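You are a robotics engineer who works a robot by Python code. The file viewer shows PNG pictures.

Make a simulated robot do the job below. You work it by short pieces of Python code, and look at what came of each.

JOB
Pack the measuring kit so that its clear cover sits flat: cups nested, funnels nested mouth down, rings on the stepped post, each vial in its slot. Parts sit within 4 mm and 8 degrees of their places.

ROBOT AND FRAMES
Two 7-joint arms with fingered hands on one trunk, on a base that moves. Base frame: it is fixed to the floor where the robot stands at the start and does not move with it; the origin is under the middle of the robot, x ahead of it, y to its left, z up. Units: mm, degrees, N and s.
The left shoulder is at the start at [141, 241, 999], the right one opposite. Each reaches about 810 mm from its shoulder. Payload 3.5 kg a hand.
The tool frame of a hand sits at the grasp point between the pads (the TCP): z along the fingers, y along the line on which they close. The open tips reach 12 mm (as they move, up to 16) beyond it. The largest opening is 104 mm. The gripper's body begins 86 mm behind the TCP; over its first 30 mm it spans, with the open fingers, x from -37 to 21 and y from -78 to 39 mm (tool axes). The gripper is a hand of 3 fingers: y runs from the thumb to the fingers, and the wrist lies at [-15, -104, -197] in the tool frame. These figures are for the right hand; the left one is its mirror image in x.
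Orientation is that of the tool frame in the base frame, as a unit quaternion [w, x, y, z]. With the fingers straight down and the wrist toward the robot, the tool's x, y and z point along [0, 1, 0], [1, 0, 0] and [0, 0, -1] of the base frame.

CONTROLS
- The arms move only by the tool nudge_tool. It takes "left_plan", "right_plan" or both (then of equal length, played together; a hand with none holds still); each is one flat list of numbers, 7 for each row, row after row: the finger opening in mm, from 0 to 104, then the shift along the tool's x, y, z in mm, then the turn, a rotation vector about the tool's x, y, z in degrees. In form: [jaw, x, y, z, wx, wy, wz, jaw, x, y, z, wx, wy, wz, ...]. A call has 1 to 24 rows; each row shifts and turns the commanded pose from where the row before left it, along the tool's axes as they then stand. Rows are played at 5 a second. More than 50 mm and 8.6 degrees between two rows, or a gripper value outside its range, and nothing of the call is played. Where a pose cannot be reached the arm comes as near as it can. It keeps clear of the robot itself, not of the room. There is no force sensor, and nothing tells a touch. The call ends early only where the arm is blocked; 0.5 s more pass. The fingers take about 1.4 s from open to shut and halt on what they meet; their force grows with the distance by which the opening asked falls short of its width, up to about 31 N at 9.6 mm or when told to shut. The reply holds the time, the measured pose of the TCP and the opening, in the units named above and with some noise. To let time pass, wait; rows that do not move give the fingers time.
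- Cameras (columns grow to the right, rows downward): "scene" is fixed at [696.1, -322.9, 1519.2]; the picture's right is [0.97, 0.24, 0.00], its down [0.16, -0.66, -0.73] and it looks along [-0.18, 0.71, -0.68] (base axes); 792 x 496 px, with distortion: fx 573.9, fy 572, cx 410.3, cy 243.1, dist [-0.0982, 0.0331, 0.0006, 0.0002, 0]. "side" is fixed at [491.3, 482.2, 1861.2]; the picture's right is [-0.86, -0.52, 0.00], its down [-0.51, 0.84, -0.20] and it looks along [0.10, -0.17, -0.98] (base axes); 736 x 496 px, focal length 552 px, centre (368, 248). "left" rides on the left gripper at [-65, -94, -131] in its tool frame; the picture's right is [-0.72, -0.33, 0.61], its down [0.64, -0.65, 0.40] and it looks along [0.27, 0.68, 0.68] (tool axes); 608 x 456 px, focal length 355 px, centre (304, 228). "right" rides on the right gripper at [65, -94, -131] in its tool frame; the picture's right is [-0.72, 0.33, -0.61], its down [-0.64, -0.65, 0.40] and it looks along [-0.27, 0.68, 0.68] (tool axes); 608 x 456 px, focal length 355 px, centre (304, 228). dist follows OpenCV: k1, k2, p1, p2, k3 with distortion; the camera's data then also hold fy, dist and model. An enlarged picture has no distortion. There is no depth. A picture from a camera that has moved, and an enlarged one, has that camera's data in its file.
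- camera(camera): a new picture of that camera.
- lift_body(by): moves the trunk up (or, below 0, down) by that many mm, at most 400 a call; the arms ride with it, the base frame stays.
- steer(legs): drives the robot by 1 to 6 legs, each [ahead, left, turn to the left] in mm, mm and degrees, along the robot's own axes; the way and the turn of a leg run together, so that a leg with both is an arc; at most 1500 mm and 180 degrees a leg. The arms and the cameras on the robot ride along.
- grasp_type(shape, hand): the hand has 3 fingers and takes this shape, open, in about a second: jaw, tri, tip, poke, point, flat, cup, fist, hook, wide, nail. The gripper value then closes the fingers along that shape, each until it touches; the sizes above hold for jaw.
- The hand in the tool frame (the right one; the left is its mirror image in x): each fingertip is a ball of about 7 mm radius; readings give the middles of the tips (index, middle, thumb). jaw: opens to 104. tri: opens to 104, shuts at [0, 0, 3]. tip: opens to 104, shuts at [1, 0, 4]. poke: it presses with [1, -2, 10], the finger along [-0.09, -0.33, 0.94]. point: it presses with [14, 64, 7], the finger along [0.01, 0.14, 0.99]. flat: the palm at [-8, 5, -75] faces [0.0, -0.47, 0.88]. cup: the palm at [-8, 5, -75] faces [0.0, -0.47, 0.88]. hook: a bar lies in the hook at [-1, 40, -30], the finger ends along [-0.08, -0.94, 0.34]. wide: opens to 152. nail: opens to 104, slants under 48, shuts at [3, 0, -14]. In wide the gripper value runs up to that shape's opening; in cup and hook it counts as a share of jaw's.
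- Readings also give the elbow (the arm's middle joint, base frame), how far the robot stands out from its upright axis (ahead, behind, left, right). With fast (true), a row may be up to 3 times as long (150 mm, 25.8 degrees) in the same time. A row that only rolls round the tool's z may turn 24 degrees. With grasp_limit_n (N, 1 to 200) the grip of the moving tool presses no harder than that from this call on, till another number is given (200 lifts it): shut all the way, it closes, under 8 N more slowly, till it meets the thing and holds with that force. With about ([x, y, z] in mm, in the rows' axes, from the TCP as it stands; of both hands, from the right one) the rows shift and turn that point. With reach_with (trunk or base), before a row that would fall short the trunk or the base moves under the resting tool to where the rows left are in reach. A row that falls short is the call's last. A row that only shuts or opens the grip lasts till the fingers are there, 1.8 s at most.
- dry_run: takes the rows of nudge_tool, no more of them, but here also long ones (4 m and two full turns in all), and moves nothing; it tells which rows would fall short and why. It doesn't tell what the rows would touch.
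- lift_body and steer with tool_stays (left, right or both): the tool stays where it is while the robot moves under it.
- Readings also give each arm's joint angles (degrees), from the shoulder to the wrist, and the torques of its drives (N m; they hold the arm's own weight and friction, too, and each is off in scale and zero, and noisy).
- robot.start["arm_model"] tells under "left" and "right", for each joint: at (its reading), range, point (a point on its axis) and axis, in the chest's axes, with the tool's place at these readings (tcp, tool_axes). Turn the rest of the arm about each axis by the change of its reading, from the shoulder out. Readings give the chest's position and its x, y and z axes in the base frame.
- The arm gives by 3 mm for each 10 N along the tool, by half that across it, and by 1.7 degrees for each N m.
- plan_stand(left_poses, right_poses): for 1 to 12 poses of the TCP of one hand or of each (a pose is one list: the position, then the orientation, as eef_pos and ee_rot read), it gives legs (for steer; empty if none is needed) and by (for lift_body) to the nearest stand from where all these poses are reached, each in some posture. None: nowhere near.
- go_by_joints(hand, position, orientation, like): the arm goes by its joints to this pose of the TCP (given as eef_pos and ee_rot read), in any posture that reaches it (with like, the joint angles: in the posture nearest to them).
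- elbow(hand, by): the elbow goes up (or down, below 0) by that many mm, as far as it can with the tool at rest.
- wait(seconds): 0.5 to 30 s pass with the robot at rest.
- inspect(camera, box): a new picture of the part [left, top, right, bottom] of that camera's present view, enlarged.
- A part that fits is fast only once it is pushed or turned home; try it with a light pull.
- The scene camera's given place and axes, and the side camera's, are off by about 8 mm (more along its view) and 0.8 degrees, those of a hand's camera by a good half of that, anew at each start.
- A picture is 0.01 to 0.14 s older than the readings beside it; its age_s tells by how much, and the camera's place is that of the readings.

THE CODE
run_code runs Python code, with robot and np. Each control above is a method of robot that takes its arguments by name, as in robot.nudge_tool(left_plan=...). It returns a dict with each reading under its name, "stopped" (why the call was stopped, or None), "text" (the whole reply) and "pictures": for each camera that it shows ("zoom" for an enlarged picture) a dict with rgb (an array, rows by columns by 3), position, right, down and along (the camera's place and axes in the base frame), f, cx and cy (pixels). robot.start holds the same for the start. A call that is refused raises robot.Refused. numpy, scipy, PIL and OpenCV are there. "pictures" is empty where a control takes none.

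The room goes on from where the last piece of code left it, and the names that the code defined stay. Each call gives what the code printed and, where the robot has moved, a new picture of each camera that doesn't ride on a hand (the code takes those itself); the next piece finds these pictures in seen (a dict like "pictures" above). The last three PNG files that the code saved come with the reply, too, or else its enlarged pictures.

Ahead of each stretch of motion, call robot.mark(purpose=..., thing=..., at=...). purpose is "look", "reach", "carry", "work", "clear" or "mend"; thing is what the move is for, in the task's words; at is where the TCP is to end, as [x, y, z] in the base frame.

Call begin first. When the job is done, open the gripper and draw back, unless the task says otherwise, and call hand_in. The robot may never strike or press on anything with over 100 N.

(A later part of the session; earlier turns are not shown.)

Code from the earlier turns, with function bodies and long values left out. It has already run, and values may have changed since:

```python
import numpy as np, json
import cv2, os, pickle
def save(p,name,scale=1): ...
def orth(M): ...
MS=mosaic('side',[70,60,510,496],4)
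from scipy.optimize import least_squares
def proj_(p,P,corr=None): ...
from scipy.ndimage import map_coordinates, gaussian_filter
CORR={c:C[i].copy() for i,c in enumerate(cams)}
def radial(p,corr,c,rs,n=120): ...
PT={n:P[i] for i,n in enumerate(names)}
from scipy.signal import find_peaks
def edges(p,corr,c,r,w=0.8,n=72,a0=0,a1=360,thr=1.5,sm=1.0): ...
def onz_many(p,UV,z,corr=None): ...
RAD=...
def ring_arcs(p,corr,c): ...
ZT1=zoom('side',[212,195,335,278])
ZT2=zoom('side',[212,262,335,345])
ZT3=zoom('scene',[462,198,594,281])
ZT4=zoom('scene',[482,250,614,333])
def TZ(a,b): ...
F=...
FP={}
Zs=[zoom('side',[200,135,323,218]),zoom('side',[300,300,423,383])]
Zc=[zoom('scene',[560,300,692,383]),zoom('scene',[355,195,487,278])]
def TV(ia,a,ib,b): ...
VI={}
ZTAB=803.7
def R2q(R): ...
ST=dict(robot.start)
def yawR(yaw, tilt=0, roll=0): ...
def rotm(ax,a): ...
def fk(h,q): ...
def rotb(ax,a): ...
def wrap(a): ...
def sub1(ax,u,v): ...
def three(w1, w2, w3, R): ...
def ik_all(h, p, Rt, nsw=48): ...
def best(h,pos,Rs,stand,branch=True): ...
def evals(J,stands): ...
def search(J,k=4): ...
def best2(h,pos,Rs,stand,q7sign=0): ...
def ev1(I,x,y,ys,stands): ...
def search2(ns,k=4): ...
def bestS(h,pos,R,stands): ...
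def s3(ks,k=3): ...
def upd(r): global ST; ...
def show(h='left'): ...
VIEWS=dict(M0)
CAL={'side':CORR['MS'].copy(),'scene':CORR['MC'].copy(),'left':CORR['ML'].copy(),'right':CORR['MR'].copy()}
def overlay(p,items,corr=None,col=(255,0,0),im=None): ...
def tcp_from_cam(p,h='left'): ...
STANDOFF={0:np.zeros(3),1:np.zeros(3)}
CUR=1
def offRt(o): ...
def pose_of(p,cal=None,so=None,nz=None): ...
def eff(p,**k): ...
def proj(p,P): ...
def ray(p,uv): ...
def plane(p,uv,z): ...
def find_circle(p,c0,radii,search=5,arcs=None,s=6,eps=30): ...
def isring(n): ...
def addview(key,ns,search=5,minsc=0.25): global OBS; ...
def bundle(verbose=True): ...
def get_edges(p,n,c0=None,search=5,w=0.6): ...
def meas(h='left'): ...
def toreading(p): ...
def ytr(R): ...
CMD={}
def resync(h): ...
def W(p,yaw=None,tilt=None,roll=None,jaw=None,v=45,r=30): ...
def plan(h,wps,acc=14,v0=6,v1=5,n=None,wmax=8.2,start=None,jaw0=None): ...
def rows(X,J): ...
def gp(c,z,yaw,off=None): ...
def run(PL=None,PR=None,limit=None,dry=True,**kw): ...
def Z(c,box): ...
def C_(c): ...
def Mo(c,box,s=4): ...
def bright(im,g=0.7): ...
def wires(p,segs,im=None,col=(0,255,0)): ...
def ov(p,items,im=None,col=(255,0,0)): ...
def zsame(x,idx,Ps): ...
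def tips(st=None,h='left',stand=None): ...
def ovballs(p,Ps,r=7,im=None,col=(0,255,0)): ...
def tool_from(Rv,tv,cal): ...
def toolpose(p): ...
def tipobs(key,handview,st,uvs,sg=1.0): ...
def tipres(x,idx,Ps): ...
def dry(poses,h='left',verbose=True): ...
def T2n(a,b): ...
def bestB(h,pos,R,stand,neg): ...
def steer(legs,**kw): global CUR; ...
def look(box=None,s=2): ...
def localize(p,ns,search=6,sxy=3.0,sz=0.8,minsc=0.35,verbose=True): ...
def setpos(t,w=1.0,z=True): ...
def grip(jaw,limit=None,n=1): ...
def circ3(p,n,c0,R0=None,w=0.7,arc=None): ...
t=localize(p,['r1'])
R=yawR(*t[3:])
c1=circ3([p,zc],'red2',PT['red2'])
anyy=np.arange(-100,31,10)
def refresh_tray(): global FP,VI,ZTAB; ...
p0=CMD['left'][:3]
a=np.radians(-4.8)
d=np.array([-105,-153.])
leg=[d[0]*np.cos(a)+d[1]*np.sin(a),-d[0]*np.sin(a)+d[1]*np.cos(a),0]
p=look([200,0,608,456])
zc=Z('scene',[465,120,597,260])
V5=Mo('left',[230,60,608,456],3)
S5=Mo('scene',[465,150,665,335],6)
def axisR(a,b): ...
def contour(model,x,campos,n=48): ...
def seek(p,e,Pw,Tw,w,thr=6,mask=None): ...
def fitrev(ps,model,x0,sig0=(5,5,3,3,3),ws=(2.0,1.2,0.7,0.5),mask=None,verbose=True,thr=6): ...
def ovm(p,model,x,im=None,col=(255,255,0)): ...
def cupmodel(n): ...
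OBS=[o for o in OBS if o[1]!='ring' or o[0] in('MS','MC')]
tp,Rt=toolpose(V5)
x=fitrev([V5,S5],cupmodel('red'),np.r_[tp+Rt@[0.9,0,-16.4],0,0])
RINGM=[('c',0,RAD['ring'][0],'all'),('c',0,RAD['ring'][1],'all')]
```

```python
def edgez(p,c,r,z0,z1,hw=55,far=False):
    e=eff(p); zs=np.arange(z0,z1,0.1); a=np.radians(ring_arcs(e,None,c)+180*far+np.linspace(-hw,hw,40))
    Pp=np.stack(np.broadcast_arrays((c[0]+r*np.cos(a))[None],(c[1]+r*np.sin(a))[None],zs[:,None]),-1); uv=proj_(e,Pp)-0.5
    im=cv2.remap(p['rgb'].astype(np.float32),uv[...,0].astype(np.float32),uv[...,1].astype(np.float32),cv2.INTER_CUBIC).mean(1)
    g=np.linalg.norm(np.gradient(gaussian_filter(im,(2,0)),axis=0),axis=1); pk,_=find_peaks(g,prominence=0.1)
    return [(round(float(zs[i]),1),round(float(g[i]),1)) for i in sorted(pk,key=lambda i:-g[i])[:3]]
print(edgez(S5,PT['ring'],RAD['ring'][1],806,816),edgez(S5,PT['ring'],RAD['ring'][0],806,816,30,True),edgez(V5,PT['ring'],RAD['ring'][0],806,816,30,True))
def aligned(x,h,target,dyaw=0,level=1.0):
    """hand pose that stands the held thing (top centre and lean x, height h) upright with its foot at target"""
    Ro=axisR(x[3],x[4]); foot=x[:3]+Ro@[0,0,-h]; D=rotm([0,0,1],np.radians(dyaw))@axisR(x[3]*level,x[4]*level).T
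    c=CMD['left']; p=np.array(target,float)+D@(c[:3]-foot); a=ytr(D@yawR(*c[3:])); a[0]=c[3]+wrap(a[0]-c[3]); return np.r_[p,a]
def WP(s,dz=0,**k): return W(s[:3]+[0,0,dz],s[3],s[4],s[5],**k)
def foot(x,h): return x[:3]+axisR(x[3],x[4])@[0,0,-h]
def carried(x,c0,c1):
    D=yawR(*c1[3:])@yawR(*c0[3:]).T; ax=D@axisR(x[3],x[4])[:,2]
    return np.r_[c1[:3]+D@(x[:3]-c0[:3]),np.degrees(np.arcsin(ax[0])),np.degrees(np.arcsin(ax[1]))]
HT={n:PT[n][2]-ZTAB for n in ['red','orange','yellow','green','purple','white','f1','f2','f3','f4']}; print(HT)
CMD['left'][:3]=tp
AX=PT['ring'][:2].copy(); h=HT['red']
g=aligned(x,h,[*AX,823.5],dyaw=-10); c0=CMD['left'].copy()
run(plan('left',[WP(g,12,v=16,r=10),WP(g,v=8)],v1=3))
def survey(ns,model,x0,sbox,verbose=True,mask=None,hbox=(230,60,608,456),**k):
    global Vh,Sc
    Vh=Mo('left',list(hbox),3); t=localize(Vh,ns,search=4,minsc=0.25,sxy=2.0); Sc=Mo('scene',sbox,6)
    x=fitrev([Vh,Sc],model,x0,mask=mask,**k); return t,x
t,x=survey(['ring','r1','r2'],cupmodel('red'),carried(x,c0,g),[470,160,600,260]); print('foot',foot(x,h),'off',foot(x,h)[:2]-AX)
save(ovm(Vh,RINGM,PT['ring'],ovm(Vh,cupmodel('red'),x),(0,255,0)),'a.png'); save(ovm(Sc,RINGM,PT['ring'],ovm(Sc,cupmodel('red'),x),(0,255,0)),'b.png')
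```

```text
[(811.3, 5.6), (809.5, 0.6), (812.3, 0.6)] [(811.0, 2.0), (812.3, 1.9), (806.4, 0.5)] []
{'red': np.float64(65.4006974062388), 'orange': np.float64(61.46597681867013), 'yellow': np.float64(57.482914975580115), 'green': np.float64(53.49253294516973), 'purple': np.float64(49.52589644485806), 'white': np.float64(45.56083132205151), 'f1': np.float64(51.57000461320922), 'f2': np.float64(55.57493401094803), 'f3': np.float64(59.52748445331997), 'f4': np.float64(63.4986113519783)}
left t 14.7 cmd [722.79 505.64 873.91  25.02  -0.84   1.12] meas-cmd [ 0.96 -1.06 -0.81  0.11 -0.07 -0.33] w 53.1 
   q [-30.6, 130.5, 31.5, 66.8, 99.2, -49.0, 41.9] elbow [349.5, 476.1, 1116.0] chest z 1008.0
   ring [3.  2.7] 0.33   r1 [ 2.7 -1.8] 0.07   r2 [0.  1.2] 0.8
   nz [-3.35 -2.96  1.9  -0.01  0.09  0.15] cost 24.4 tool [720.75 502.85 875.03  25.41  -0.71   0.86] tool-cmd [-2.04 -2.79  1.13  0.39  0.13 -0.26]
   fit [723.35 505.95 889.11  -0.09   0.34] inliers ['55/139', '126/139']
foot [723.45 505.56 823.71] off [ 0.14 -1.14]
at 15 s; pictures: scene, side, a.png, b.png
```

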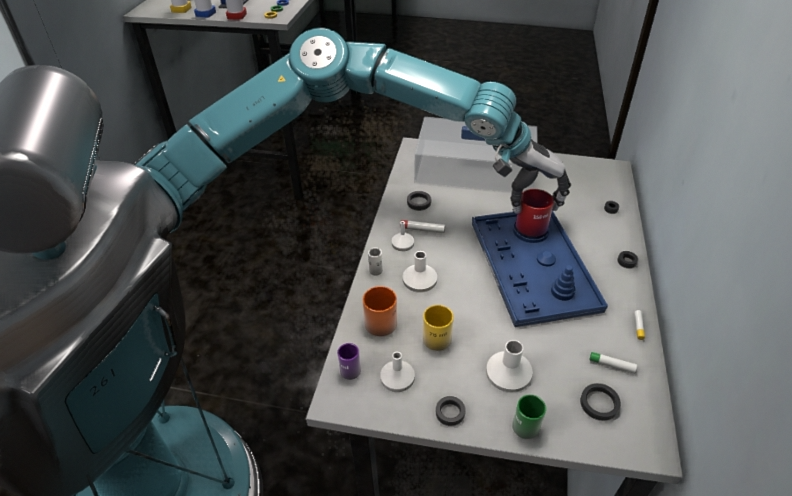

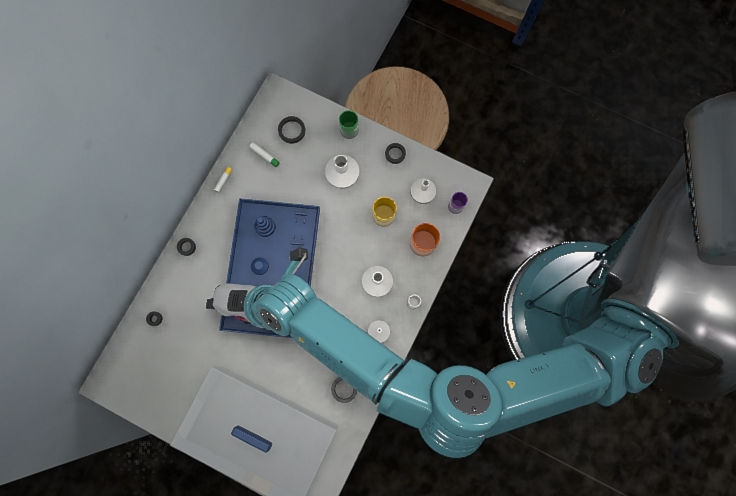

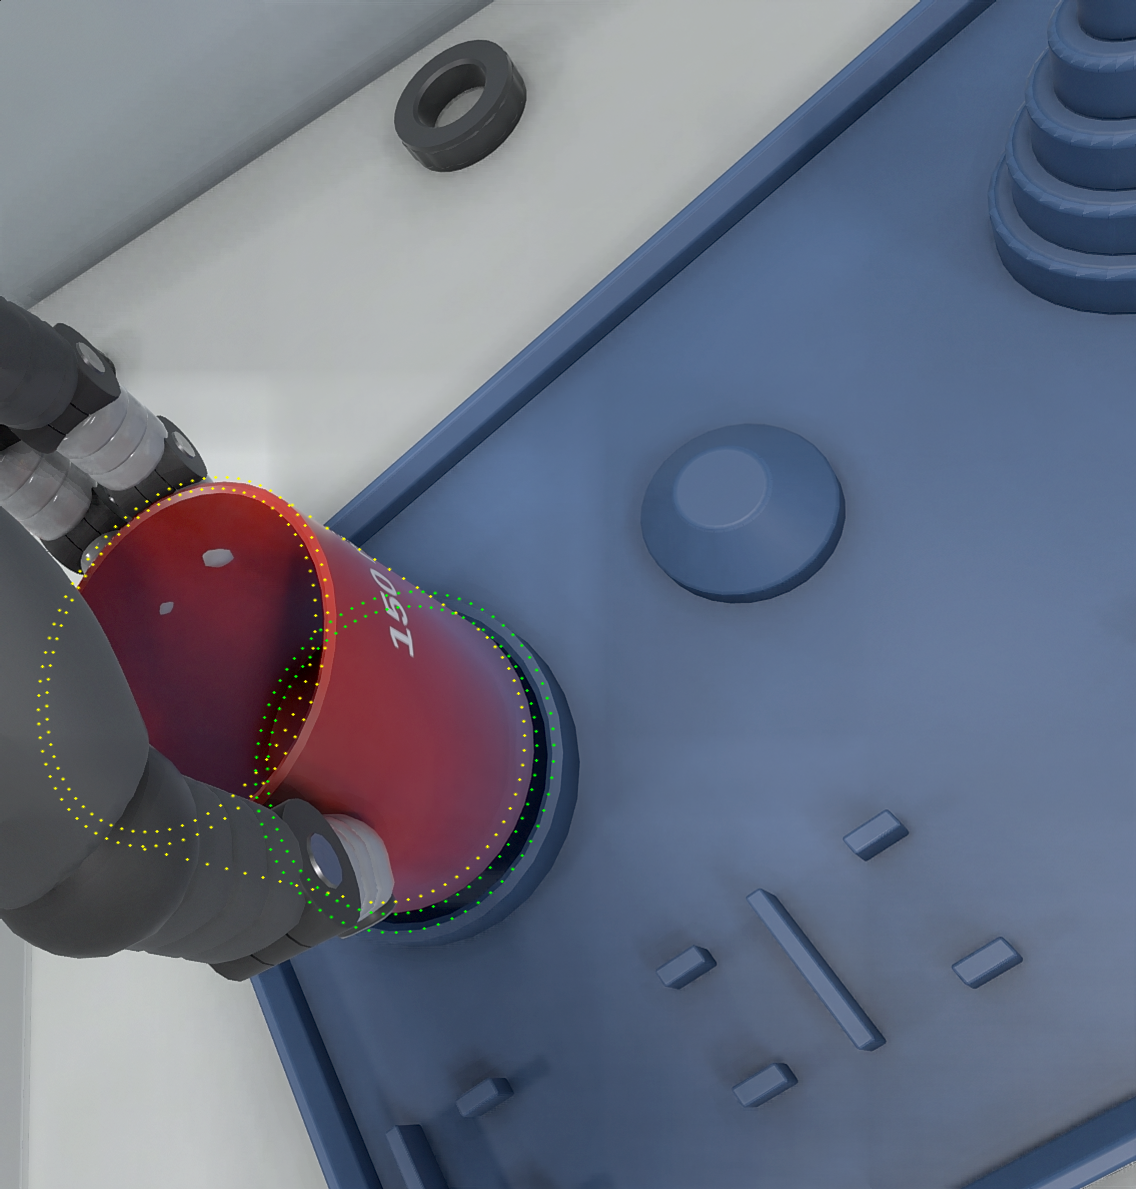

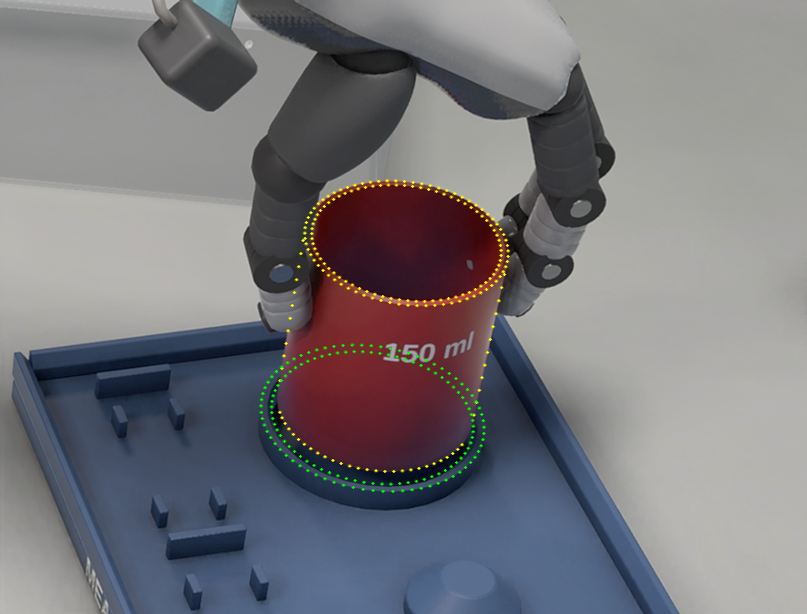

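```python
ZFL=811.1
for nm,v in (('V5',V5),('MS',MS),('S5',S5)):
    e=eff(v); rs=np.arange(4,22,0.05)
    for z in (825.66,):
        im=radial(e,None,[*PT['cone'][:2],z],rs); g=np.linalg.norm(np.gradient(gaussian_filter(im,(2,0,0)),axis=0),axis=2); g=np.mean(np.minimum(g,1.5),1)
        pk,_=find_peaks(g,prominence=0.05); print(nm,[(round(float(rs[i]),2),round(float(g[i]),2)) for i in sorted(pk,key=lambda i:-g[i])[:3]])
PT['conetop']=PT['cone'].copy(); RAD['conetop']=[7.5]
PT['conesk']=np.r_[PT['cone'][:2],814.5]; RAD['conesk']=[18.0]
def get_edges(p,n,c0=None,search=5,w=0.6):
    c0=PT[n] if c0 is None else c0; e=eff(p); az=ring_arcs(e,None,c0); blue=n in('ring','conetop','conesk')
    arcs=[(az,75),(az+180,75)] if isring(n) else None
    c,sc=find_circle(p,c0,RAD[n],search,arcs,eps=12 if blue else 30); out=[]
    for k,r in enumerate(RAD[n]):
        if arcs: ed=edges(e,None,c,r,w=w,n=30,a0=arcs[k][0]-75,a1=arcs[k][0]+75)
        else: ed=edges(e,None,c,r,w=w,n=48,thr=0.8 if blue else 1.5)
        out.append(ed)
    return c,sc,out
for v in ['V5','MS','S5']: addview(v,['conetop','conesk'],search=1.0,minsc=0.15)
bundle(False); refresh_tray(); print(PT['conetop'],RAD['conetop'],PT['conesk'],RAD['conesk'],PT['ring'],ZTAB)
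t=localize(Vh,['conetop','conesk','r2'],search=2,minsc=0.25)
x=fitrev([Vh,Sc],cupmodel('red'),x); AX=PT['ring'][:2].copy(); print('foot',foot(x,h),'off',foot(x,h)[:2]-AX)
im=ovm(Vh,RINGM,PT['ring'],ovm(Vh,cupmodel('red'),x),(0,255,0)); save(ov(Vh,[(PT[n],RAD[n][0]) for n in('conetop','conesk','r2')],im),'a.png')
```

```text
V5 [(7.4, 1.5), (8.35, 1.22), (18.25, 0.68)]
MS [(7.5, 1.5), (18.35, 0.64), (14.85, 0.56)]
S5 [(7.85, 0.62), (9.2, 0.43), (21.7, 0.2)]
V5 conetop [0. 0.] 0.87 [48]
V5 conesk [0.  0.8] 0.5 [37]
MS conetop [-0.2  0.2] 0.89 [48]
MS conesk [0.2 1. ] 0.49 [36]
S5 conetop [ 0.  -0.7] 0.48 [48]
S5 conesk [ 0.5 -2. ] 0.49 [32]
[757.1  434.49 825.08] [np.float64(7.485780906686921)] [757.87 435.37 811.51] [np.float64(18.003040975967846)] [723.31 506.71 819.13] 801.6647917121015
   conetop [0.7 1. ] 0.79   conesk [1.5 0.3] 0.62   r2 [0.  1.2] 0.79
   nz [-1.37 -1.07  0.82 -0.05 -0.01 -0.04] cost 13.3 tool [722.85 504.57 873.87  25.22  -0.79   0.9 ] tool-cmd [ 0.06 -1.07 -0.04  0.2   0.05 -0.22]
   fit [723.28 505.61 889.32  -0.09   0.3 ] inliers ['91/139', '125/139']
foot [723.39 505.27 823.92] off [ 0.09 -1.44]
at 15 s; pictures: a.png
```

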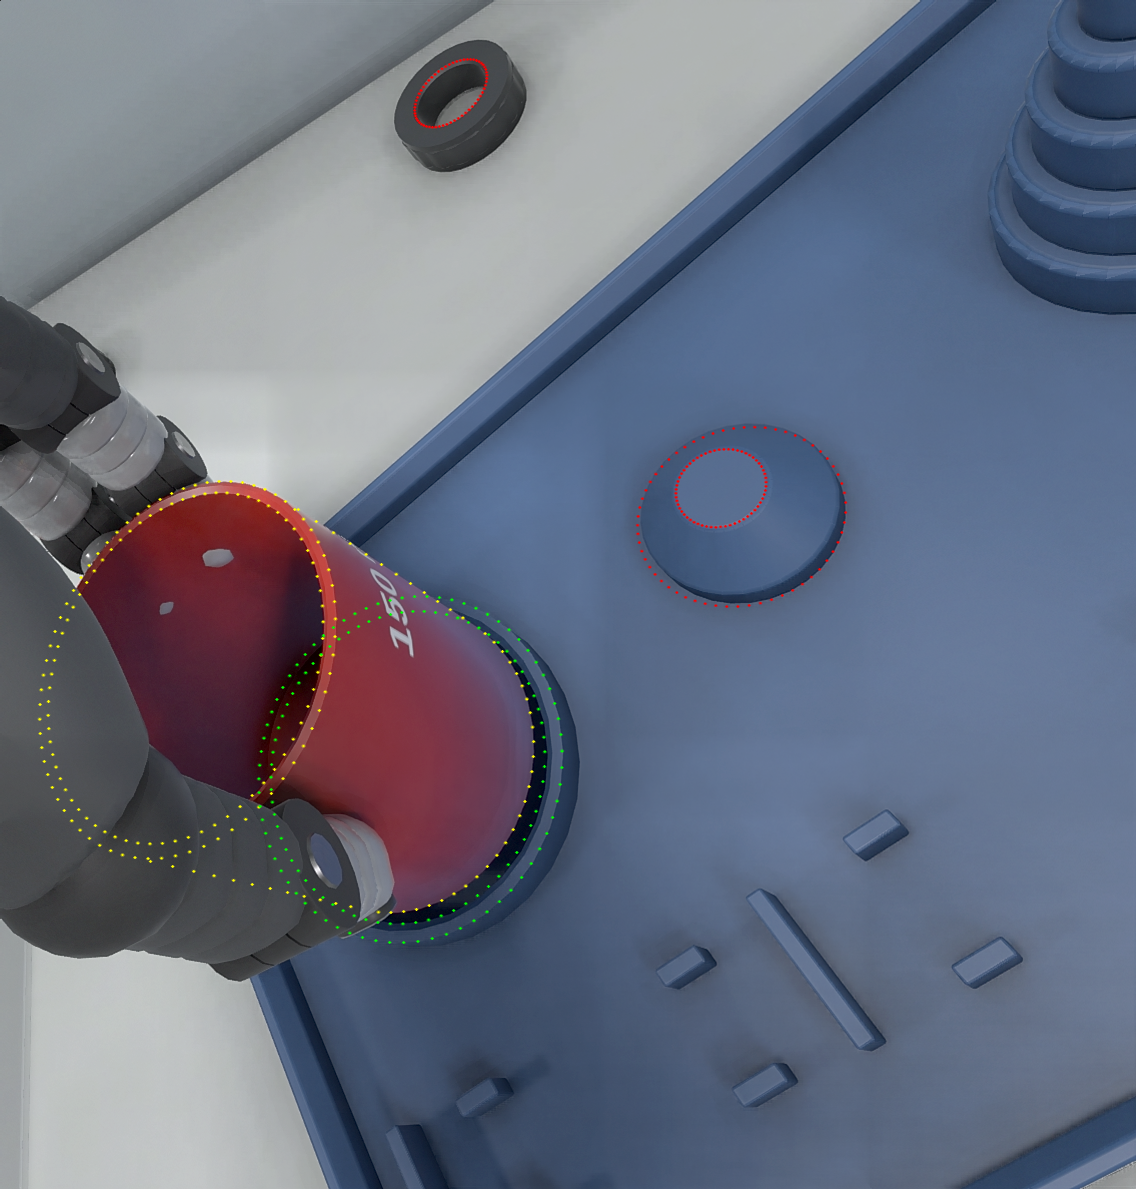

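```python
OBS=[o for o in OBS if o[1]!='conesk']; del RAD['conesk']
g=aligned(x,h,[*AX,ZFL+0.2],level=0); c0=CMD['left'].copy()
PL=plan('left',[WP(g,11.5,v=3,r=1),WP(g,v=5)],v0=1.5,v1=2.5); print(np.round(PL[0][:,:3],1))
run(PL)
t,x=survey(['conetop','r2'],cupmodel('red'),carried(x,c0,g),[470,160,600,260]); print('foot',foot(x,h),'off',foot(x,h)[:2]-AX)
save(ovm(Vh,RINGM,PT['ring'],ovm(Vh,cupmodel('red'),x),(0,255,0)),'a.png')
```

```text
[[722.8 505.6 873.9]
 [722.7 507.1 870.8]
 [722.7 507.1 865.8]
 [722.7 507.1 861.3]]
left t 15.7 cmd [722.7  507.09 861.28  25.02  -0.84   1.12] meas-cmd [ 0.73  0.52 -0.88  0.27  0.1   0.05] w 52.8 
   q [-31.6, 130.3, 30.9, 67.3, 98.2, -47.6, 42.8] elbow [350.6, 476.5, 1108.8] chest z 1008.0
   conetop [-0.8 -0.5] 0.8   r2 [-2.5 -1.2] 0.77
   nz [-0.22  0.13  1.57 -0.03  0.04  0.04] cost 5.6 tool [723.09 506.61 862.83  25.09  -0.71   1.22] tool-cmd [ 0.39 -0.48  1.55  0.07  0.13  0.1 ]
   fit [723.45 507.16 878.57   0.87  -0.32] inliers ['81/139', '118/139']
foot [722.45 507.53 813.17] off [-0.85  0.82]
at 16 s; pictures: scene, side, a.png
```

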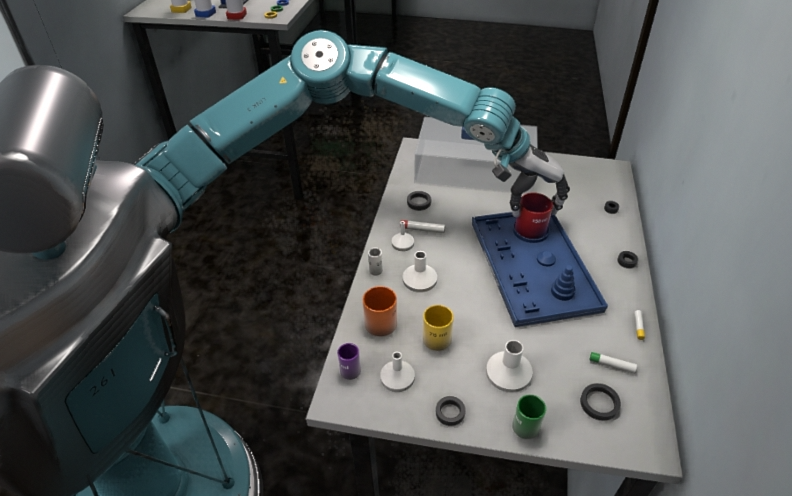

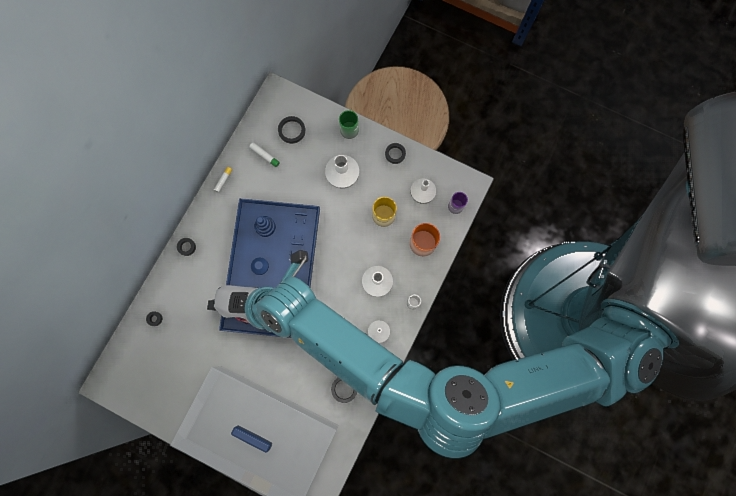

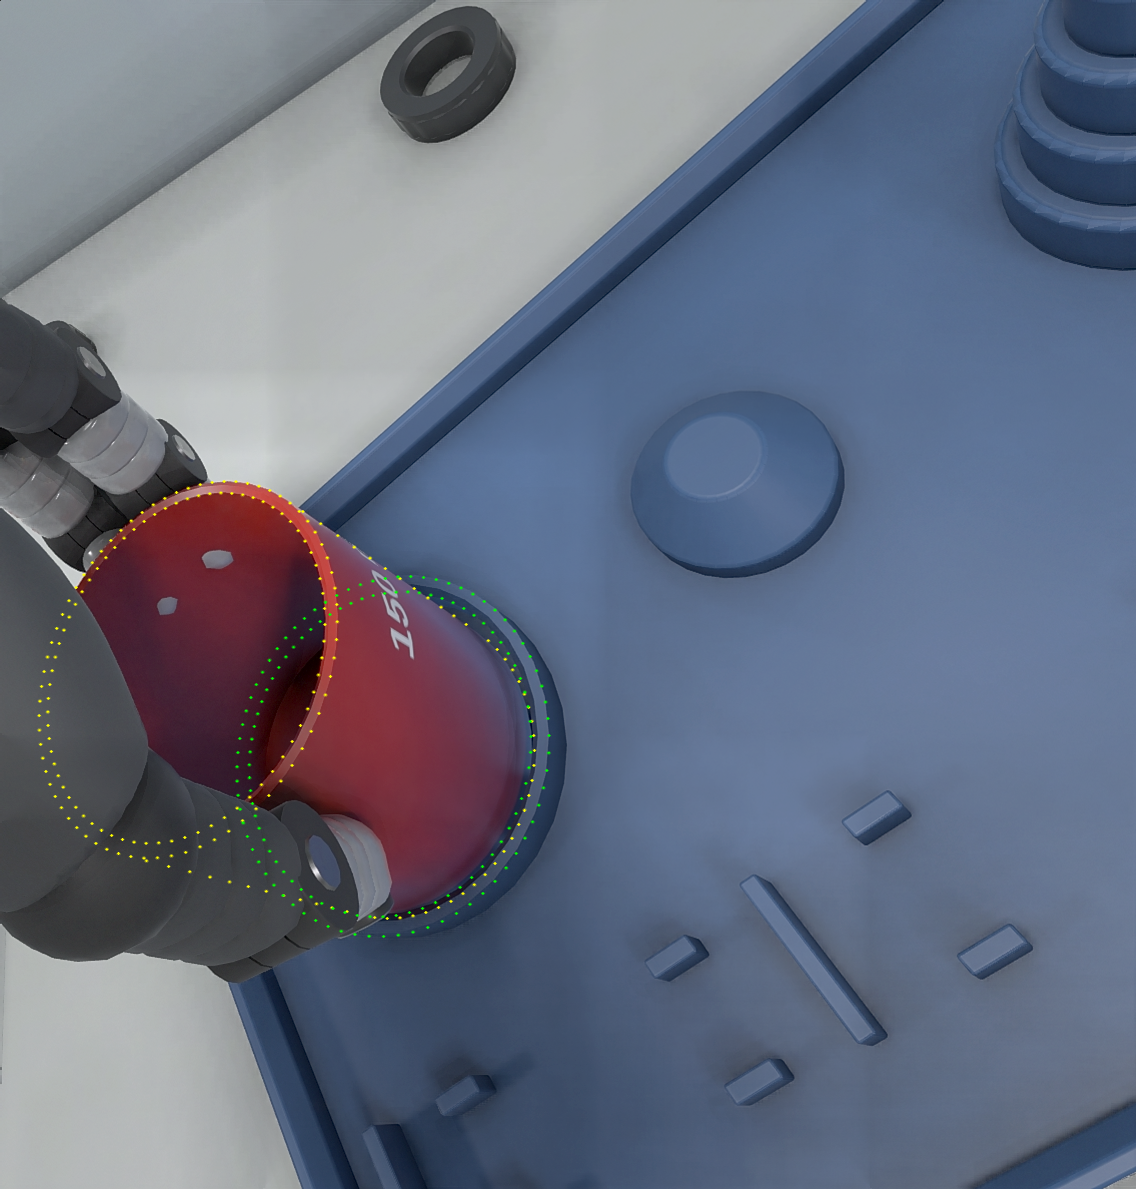

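```python
robot.mark(purpose='clear',thing='red cup',at=list(toreading([715,500,925])))
r=grip(76)
c=CMD['left']; run(plan('left',[W(c[:3]+[0,0,45],tilt=0,roll=0,v=25,r=20),W(c[:3]+[-30,-20,75],15)],v1=12))
def stand_now():
    cp=np.array(ST['chest position']); ax=np.array(ST['chest axes']); return cp,orth(ax.T)
def fkw(q):
    tc,Rc=stand_now(); p,R,pts,_=fk('left',q); return Rc@p+tc,Rc@R,pts@Rc.T+tc
def postures(pos,R,neg=False):
    tc,Rc=stand_now(); Q,m,EL,W_,d,dm=ik_all('left',((np.array(pos,float)-tc)@Rc)[None],(Rc.T@R)[None],180)
    Q=Q[0]; mm=m[0].min(1); ok=(Q[:,5]<0)&((Q[:,1]>90) if neg else (Q[:,1]<90))&(mm>5); return Q[ok],mm[ok],EL[0][ok]@Rc.T+tc
q0=np.array(ST['left_joint angles']); print(fkw(q0)[0],ST['left_eef_pos'])
for yw in (-40,-70):
    Q,mm,EL=postures(gp(PT['orange'],935,yw),yawR(yw))
    for k in range(0,len(Q),6):
        tr_=np.array([fkw(q0+(Q[k]-q0)*u)[0] for u in np.linspace(0,1,11)]); ln=np.linalg.norm(np.diff(tr_,axis=0),axis=1).sum()
        print(yw,np.round(Q[k]),round(mm[k]),np.round(EL[k]),'len',round(ln),'zmin',round(tr_[:,2].min()),'mid',np.round(tr_[5]))
Sc=Mo('scene',[470,160,600,260],6); Sd=Mo('side',[200,260,323,343],6)
x=fitrev([Sc,Sd],cupmodel('red')[:2]+[cupmodel('red')[3]],np.r_[AX,877,0,0]); print(x[:2]-AX)
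save(ovm(Sc,cupmodel('red'),x),'a.png')
```

```text
left t 16.9 cmd [722.7  507.09 861.28  25.02  -0.84   1.12] meas-cmd [ 0.63  0.62 -0.78  0.27 -0.02  0.24] w 76.5 
   q [-31.6, 130.3, 30.9, 67.3, 98.1, -47.6, 42.9] elbow [350.6, 476.5, 1108.8] chest z 1008.0
left t 18.8 cmd [692.7  487.09 936.28  15.     0.     0.  ] meas-cmd [ 0.32  0.74  0.82  0.23 -0.07  0.09] w 76.9 
   q [-18.2, 124.8, 33.1, 75.3, 99.9, -55.0, 31.8] elbow [307.1, 496.5, 1130.9] chest z 1008.0
[693.55 487.36 936.94] [692.5, 487.2, 937.1]
-40 [105.  67. -55. 127.  91. -82.  26.] 17 [ 320.  528. 1006.] len 467 zmin 891 mid [560. 480. 896.]
-40 [133.  71. -87. 127.  96. -71.  25.] 17 [ 297.  536. 1052.] len 501 zmin 892 mid [563. 486. 896.]
-40 [ 162.   68. -120.  127.  102.  -60.   23.] 8 [ 276.  533. 1099.] len 545 zmin 885 mid [572. 474. 885.]
-40 [  82.   54.  -25.  127.   84. -100.   25.] 15 [356. 492. 938.] len 465 zmin 874 mid [550. 472. 879.]
-40 [ 93.  63. -40. 127.  88. -89.  26.] 17 [335. 517. 978.] len 460 zmin 886 mid [557. 476. 891.]
-70 [ 99.  64. -50. 116. 107. -83. -11.] 28 [332. 520. 992.] len 476 zmin 886 mid [557. 486. 892.]
-70 [121.  69. -77. 116. 114. -73. -15.] 28 [ 313.  530. 1034.] len 501 zmin 887 mid [559. 491. 892.]
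-70 [ 148.   68. -109.  116.  122.  -64.  -20.] 22 [ 295.  531. 1079.] len 539 zmin 880 mid [562. 485. 881.]
-70 [  78.   45.  -16.  116.   94. -107.   -7.] 8 [376. 461. 909.] len 486 zmin 865 mid [542. 478. 871.]
-70 [ 83.  54. -27. 116. 100. -97.  -8.] 18 [358. 491. 940.] len 474 zmin 876 mid [550. 480. 881.]
-70 [ 94.  62. -43. 116. 105. -86. -10.] 28 [338. 514. 978.] len 473 zmin 884 mid [556. 484. 890.]
   fit [722.89 506.22 878.5    0.     0.16] inliers ['120/120', '40/120']
[-0.41 -0.49]
at 19 s; pictures: scene, side, a.png
```

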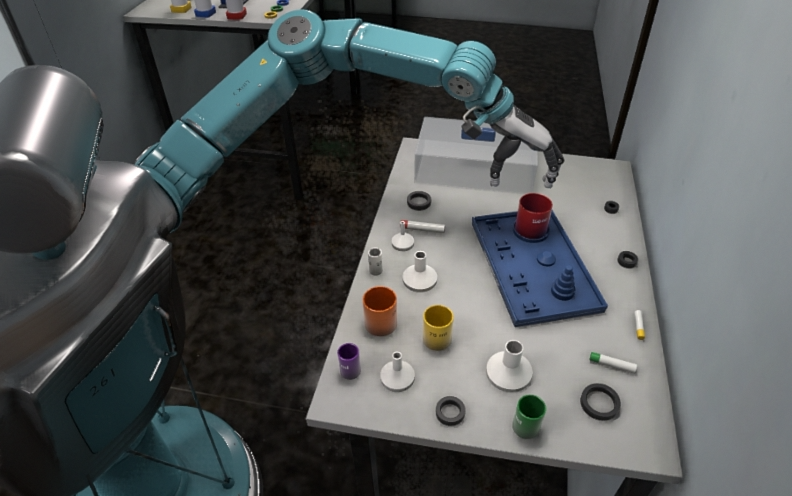

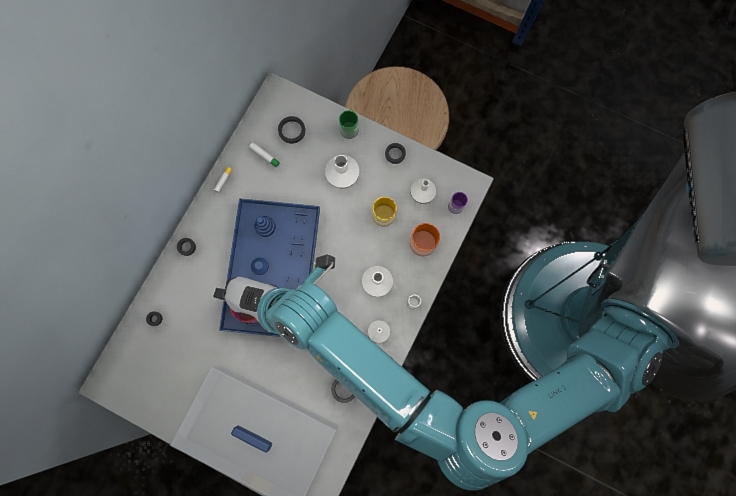

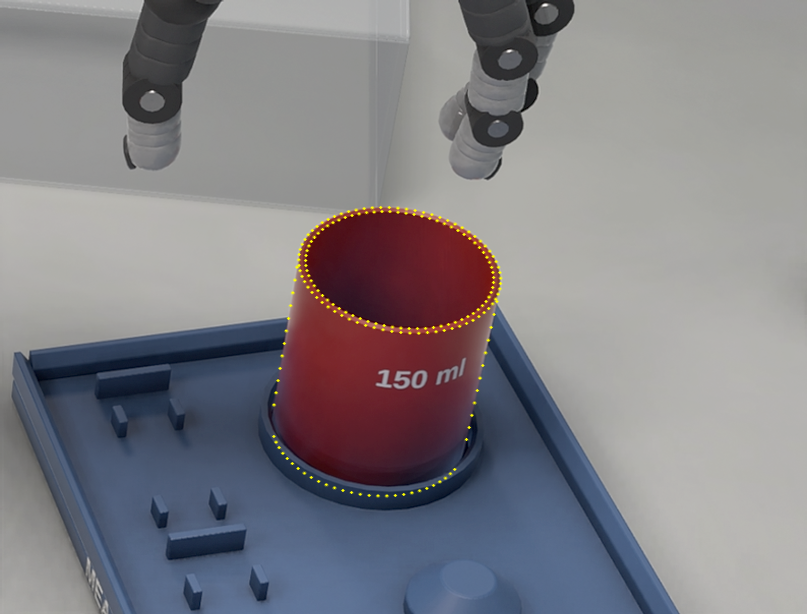

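```python
yw=-55; tgt=gp(PT['orange'],960,yw)
Q,mm,EL=postures(tgt,yawR(yw)); k=np.argmin(np.abs(Q[:,0]-112)); print(Q[k],mm[k])
ft=np.array(ST['left_fingertips'])
for u in np.linspace(0,1,11):
    p,R,pts=fkw(q0+(Q[k]-q0)*u); T=ft@R.T+p; print(np.round(p),np.round(ytr(R)),'lowest tip',round(T[:,2].min()-7),'elbow',np.round(pts[3]))
def gojoints(s,like):
    Rz,tz=offRt(STANDOFF[CUR])
    r=upd(robot.go_by_joints(hand='left',position=[float(v) for v in toreading(s[:3])],orientation=R2q(Rz.T@yawR(*s[3:])),like=[float(v) for v in like]))
    CMD['left']=np.array(s,float); p,R=meas(); print('meas-cmd',np.r_[p,ytr(R)]-CMD['left']); show(); return r
robot.mark(purpose='reach',thing='orange cup',at=list(toreading(gp(PT['orange'],860,yw))))
r=gojoints(np.r_[tgt,yw,0,0],Q[k]); print(r['text'][:300])
```

```text
[112.72  66.73 -60.6  119.15 103.88 -80.27   6.3 ] 24.852668288159578
[694. 487. 937.] [15. -0.  0.] lowest tip 925 elbow [ 311.  498. 1132.]
[652. 527. 951.] [17. -0. -1.] lowest tip 939 elbow [ 269.  521. 1132.]
[615. 547. 949.] [18. -2. -4.] lowest tip 936 elbow [ 234.  541. 1118.]
[587. 545. 936.] [15. -3. -7.] lowest tip 921 elbow [ 209.  555. 1094.]
[570. 524. 920.] [ 10.  -4. -12.] lowest tip 903 elbow [ 196.  565. 1065.]
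[562. 485. 908.] [  3.  -4. -16.] lowest tip 891 elbow [ 197.  570. 1035.]
[559. 434. 906.] [ -7.  -3. -18.] lowest tip 889 elbow [ 211.  570. 1010.]
[555. 377. 913.] [-18.  -1. -18.] lowest tip 898 elbow [235. 565. 993.]
[546. 320. 927.] [-30.   2. -15.] lowest tip 915 elbow [264. 555. 989.]
[529. 269. 944.] [-43.   2.  -9.] lowest tip 932 elbow [295. 542. 999.]
[508. 229. 960.] [-55.  -0.  -0.] lowest tip 948 elbow [ 322.  526. 1023.]
meas-cmd [-0.59 -0.42  0.1  -0.13 -0.18 -0.18]
left t 23.3 pos [506.8, 228.1, 960.1] yaw -55.1 z [-0.  0. -1.] w 76.9 q [109.7, 65.7, -57.1, 118.7, 103.0, -81.8, 6.6] stopped None
clock: 23.3
left_eef_pos: [506.8, 228.1, 960.1]
left_ee_rot: [-0.001, 0.954, 0.3, -0.002]
left_gripper_width: 76.9
left_shape: jaw
left_fingertips: [[-6.8, 45.0, 4.5], [11.1, 44.8, 3.8], [-0.6, -46.8, 3.3]]
left_joint angles: [109.7, 65.7, -57.1, 118.7, 103.0, -81.8, 6.6]
left_joint torques: [7.66,
at 23 s; pictures: scene, side
```

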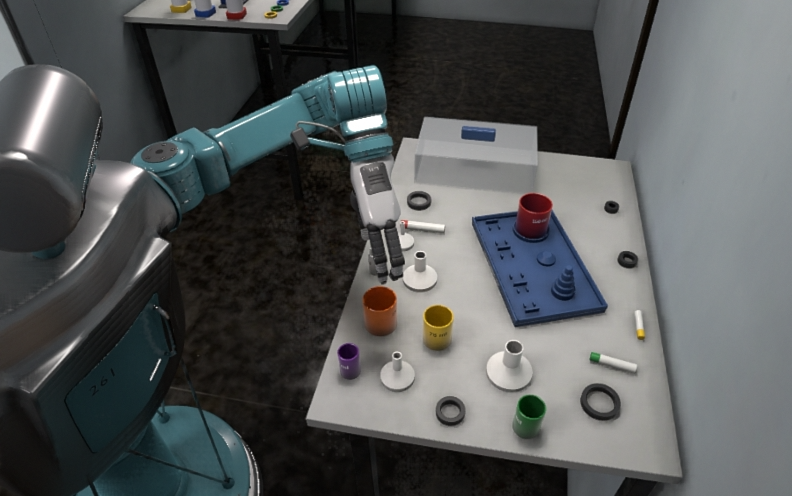

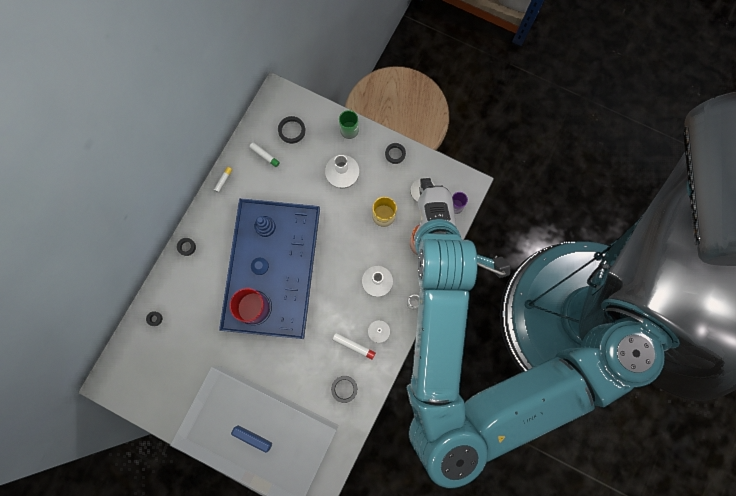

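```python
def check_all(ns,c='scene'):
    p=Mo('scene',[320,140,670,450],2) if c=='scene' else Mo('side',[130,100,480,420],2)
    o=[]
    for n in ns:
        cc,sc,_=get_edges(p,n,search=3); d=np.linalg.norm((cc-PT[n])[:2]); o.append(f'{n}:{d:.1f}({sc:.2f})')
    print(' '.join(o)); return p
LOOSE=['orange','yellow','green','purple','white','f1','f2','f3','f4','r1','r2','r3','r4','r5']
check_all(LOOSE)
def stackfit(n,z0,c0=None):
    Sc=Mo('scene',[470,160,600,260],6); Sd=Mo('side',[200,260,323,343],6)
    x=fitrev([Sc,Sd],[('c',0,RAD[n][0],'all'),('c',0,RAD[n][1],'all')],np.r_[AX if c0 is None else c0,z0,0,0],ws=(1.0,0.7,0.5)); print(n,'off axis',x[:2]-AX,'rim z',x[2])
    PT[n+'_in']=x[:3].copy(); RAD[n+'_in']=list(RAD[n]); return x,Sc,Sd
x,Sc,Sd=stackfit('red',878.5); print('floor',x[2]-HT['red'])
V6=Mo('left',[230,0,608,456],3); VIEWS['V6']=V6
addview('V6',['orange','purple','f2','r3'],search=5)
save(ov(V6,[(PT[n],RAD[n][1]) for n in LOOSE]),'a.png')
bundle(); refresh_tray(); tp,Rt=toolpose(V6); print(tp,ytr(Rt),CMD['left'])
```

```text
orange:0.0(0.61) yellow:0.0(0.81) green:0.2(0.81) purple:0.0(0.76) white:0.5(0.25) f1:0.2(0.89) f2:0.2(0.95) f3:0.2(0.91) f4:0.0(0.94) r1:0.0(0.75) r2:0.2(0.70) r3:0.2(0.85) r4:0.4(0.73) r5:0.0(0.85)
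   fit [722.91 506.85 878.01  -0.04   0.13] inliers ['96/96', '46/96']
red off axis [-0.4   0.14] rim z 878.008018244937
floor 812.6073208386982
V6 orange [-0.3 -1.8] 0.7 [47, 48]
V6 purple [ 0.  -1.8] 0.88 [48, 48]
V6 f2 [ 0.  -1.7] 0.93 [48, 48]
V6 r3 [-0.2 -1.5] 0.49 [30, 16]
cost 205.2 8083
side [ 4.93 -1.32 -6.53  0.17 -0.09 -0.13] +- [1.3  1.23 1.42 0.03 0.04 0.11]
scene [  0.44  -5.31 -12.67   0.41   0.08   0.08] +- [1.99 0.92 1.75 0.02 0.08 0.07]
left [-0.44  3.82 -4.39 -0.2  -0.27 -0.3 ] +- [0.34 0.39 0.8  0.07 0.05 0.07]
right [ 1.69 -0.92 -0.93 -0.28 -0.06  0.26] +- [0.9  0.8  1.   0.07 0.06 0.08]
stand 0 [0.17 0.14 0.  ] +- [0.93 0.94 0.05]
stand 1 [ 0.2  -0.73 -0.1 ] +- [1.12 1.15 0.07]
stand 2 [-1.51 -0.79 -0.08] +- [1.45 1.42 0.13]
stand 3 [ 0.76  1.22 -0.13] +- [1.15 1.19 0.08]
ML [ 0.09  0.02 -1.07 -0.01 -0.02 -0.  ]
MR [-0.03  0.03  0.04 -0.03 -0.03  0.02]
V1 [ 0.02  0.05  0.71 -0.02  0.03  0.01]
V1r [ 0.06 -0.05  0.03  0.02  0.03 -0.01]
V2 [ 0.1   0.06  0.03 -0.    0.    0.  ]
V2b [-0.17 -0.05  0.4  -0.01  0.01  0.  ]
V3 [-0.02 -0.01  0.72 -0.01  0.01  0.  ]
V5 [-0.14 -0.25 -1.04  0.06 -0.03  0.03]
V6 [ 0.14  0.26  0.04 -0.01 -0.   -0.05]
red [784.37 685.29 867.23] [27.83 29.88] [1.3  1.39 0.73]
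ring [723.23 506.55 819.24] [31.08 34.37] [1.21 1.28 0.76]
r4 [496.3  547.61 812.42] [17.4  24.42] [1.12 1.16 0.76]
r5 [857.63 162.92 812.45] [21.   27.78] [1.46 1.44 0.77]
white [466.95 342.77 847.39] [ 9.88 11.97] [1.14 1.14 0.74]
[508.56 228.67 960.88] [-55.13   0.1   -0.12] [507.72 229.29 960.   -55.     0.     0.  ]
at 23 s; pictures: a.png
```

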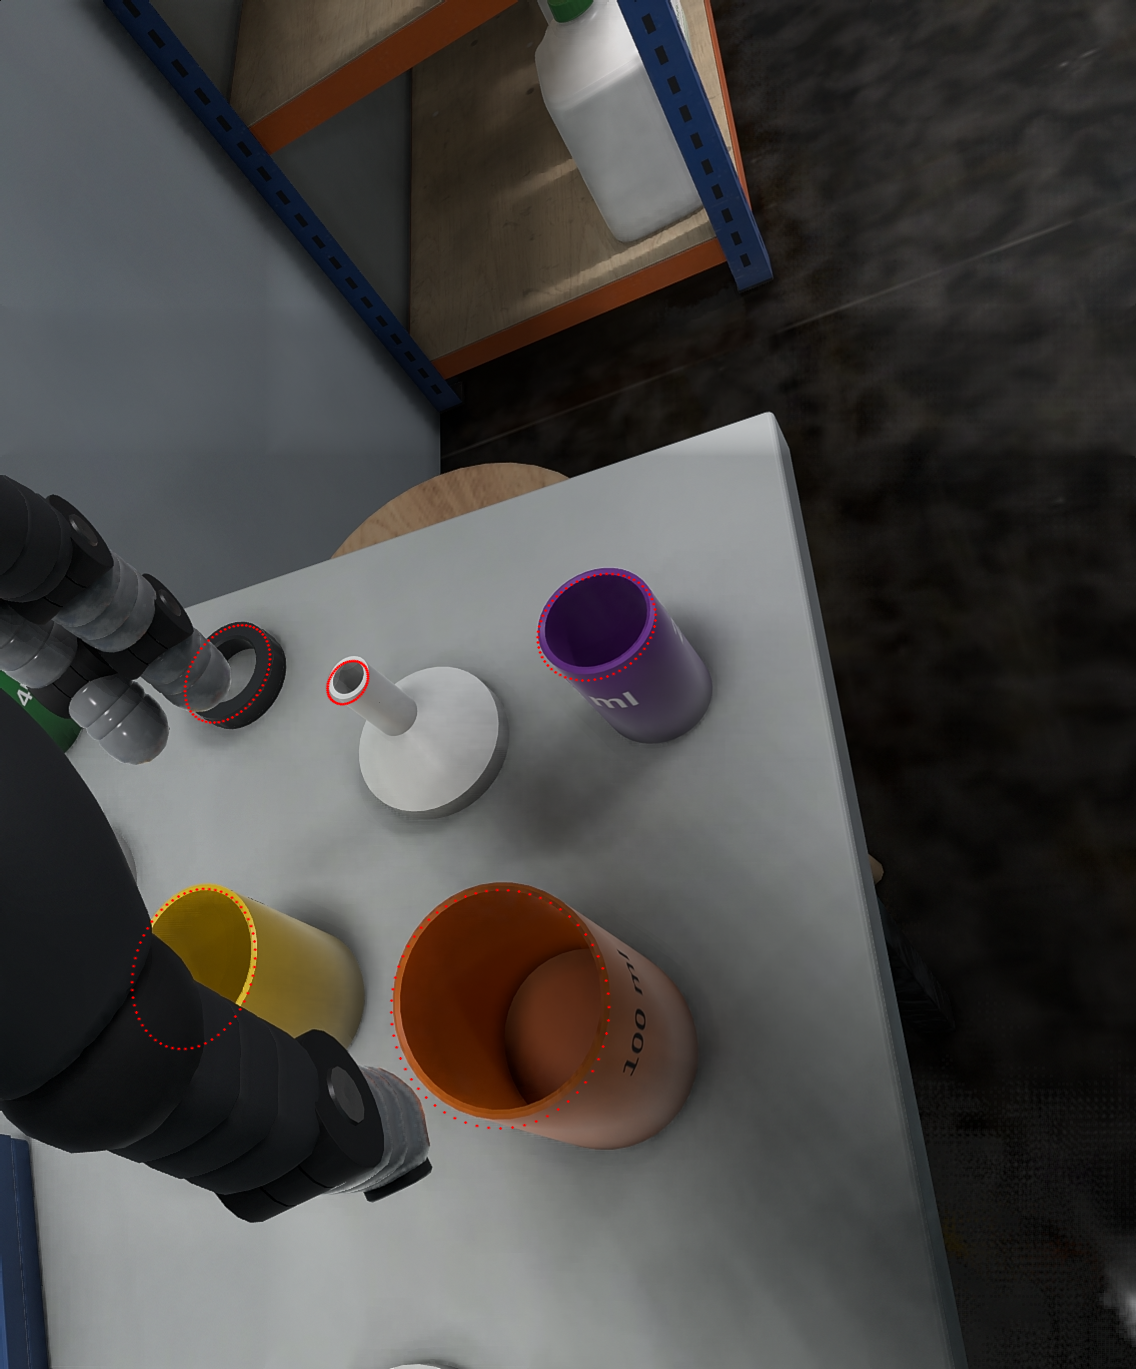

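```python
AX=PT['ring'][:2].copy(); GO=np.array([1.5,0.7,0])
def cat(*Ps):
    X=Ps[0][0]; J=list(Ps[0][1])
    for x_,j_ in Ps[1:]: X=np.vstack([X,x_[1:]]); J+=list(j_)
    return X,J
def still(s,jaws): return np.array([s]*(len(jaws)+1)),list(jaws)
def down_and_grip(g,jaw,limit,via=22,v=14):
    c=CMD['left']; dz=c[2]-g[2]
    PL=plan('left',[WP(g,min(via,dz*0.6),jaw=jaw,v=35,r=min(15,dz*0.3)),WP(g,v=v)],v1=4)
    return run(cat(PL,still(PL[0][-1],[jaw,0])),limit=limit)
CMD['left'][:3]=tp
n='orange'; g=np.r_[gp(PT[n],PT[n][2]-1.7,-55),-55,0,0]
robot.mark(purpose='reach',thing='orange cup',at=list(toreading(g[:3])))
down_and_grip(g,70,6); print(ST['left_fingertips'])
def sbox(P_,w=130,h_=90):
    p=seen['scene']; u=proj_(dict(p),P_,CAL['scene']); return [max(0,u[0]-w/2),max(0,u[1]-h_/2),min(792,u[0]+w/2),min(496,u[1]+h_/2)]
t,x=survey(['purple','f2'],cupmodel(n),np.r_[PT[n],0,0],sbox(PT[n]-[0,0,20],120,80)); print(x[:3]-PT[n],'in tool',yawR(*t[3:]).T@(x[:3]-t[:3]))
save(ovm(Vh,cupmodel(n),x),'a.png'); save(ovm(Sc,cupmodel(n),x),'b.png')
```

```text
left t 26.3 cmd [507.37 229.7  861.6  -55.     0.     0.  ] meas-cmd [ 0.46  1.35 -0.8  -0.1  -0.07 -0.22] w 46.9 
   q [95.4, 71.8, -61.5, 126.4, 92.9, -67.7, 4.4] elbow [298.1, 541.7, 985.6] chest z 1007.9
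[[-5.5, 29.1, 3.3], [11.1, 29.1, 4.1], [-0.1, -32.9, 3.0]]
   purple [-0.5  2.3] 0.86   f2 [-1.2  2.5] 0.93
   nz [-0.03 -1.46  0.79 -0.03  0.03 -0.03] cost 2.1 tool [507.58 228.95 862.15 -55.     0.03  -0.17] tool-cmd [ 0.21 -0.75  0.55  0.    0.03 -0.17]
   fit [508.23 230.13 864.62   0.5   -0.52] inliers ['76/139', '92/139']
[-0.77  0.14  1.32] in tool [ 1.21 -0.59 -2.47]
at 26 s; pictures: scene, side, a.png, b.png
```

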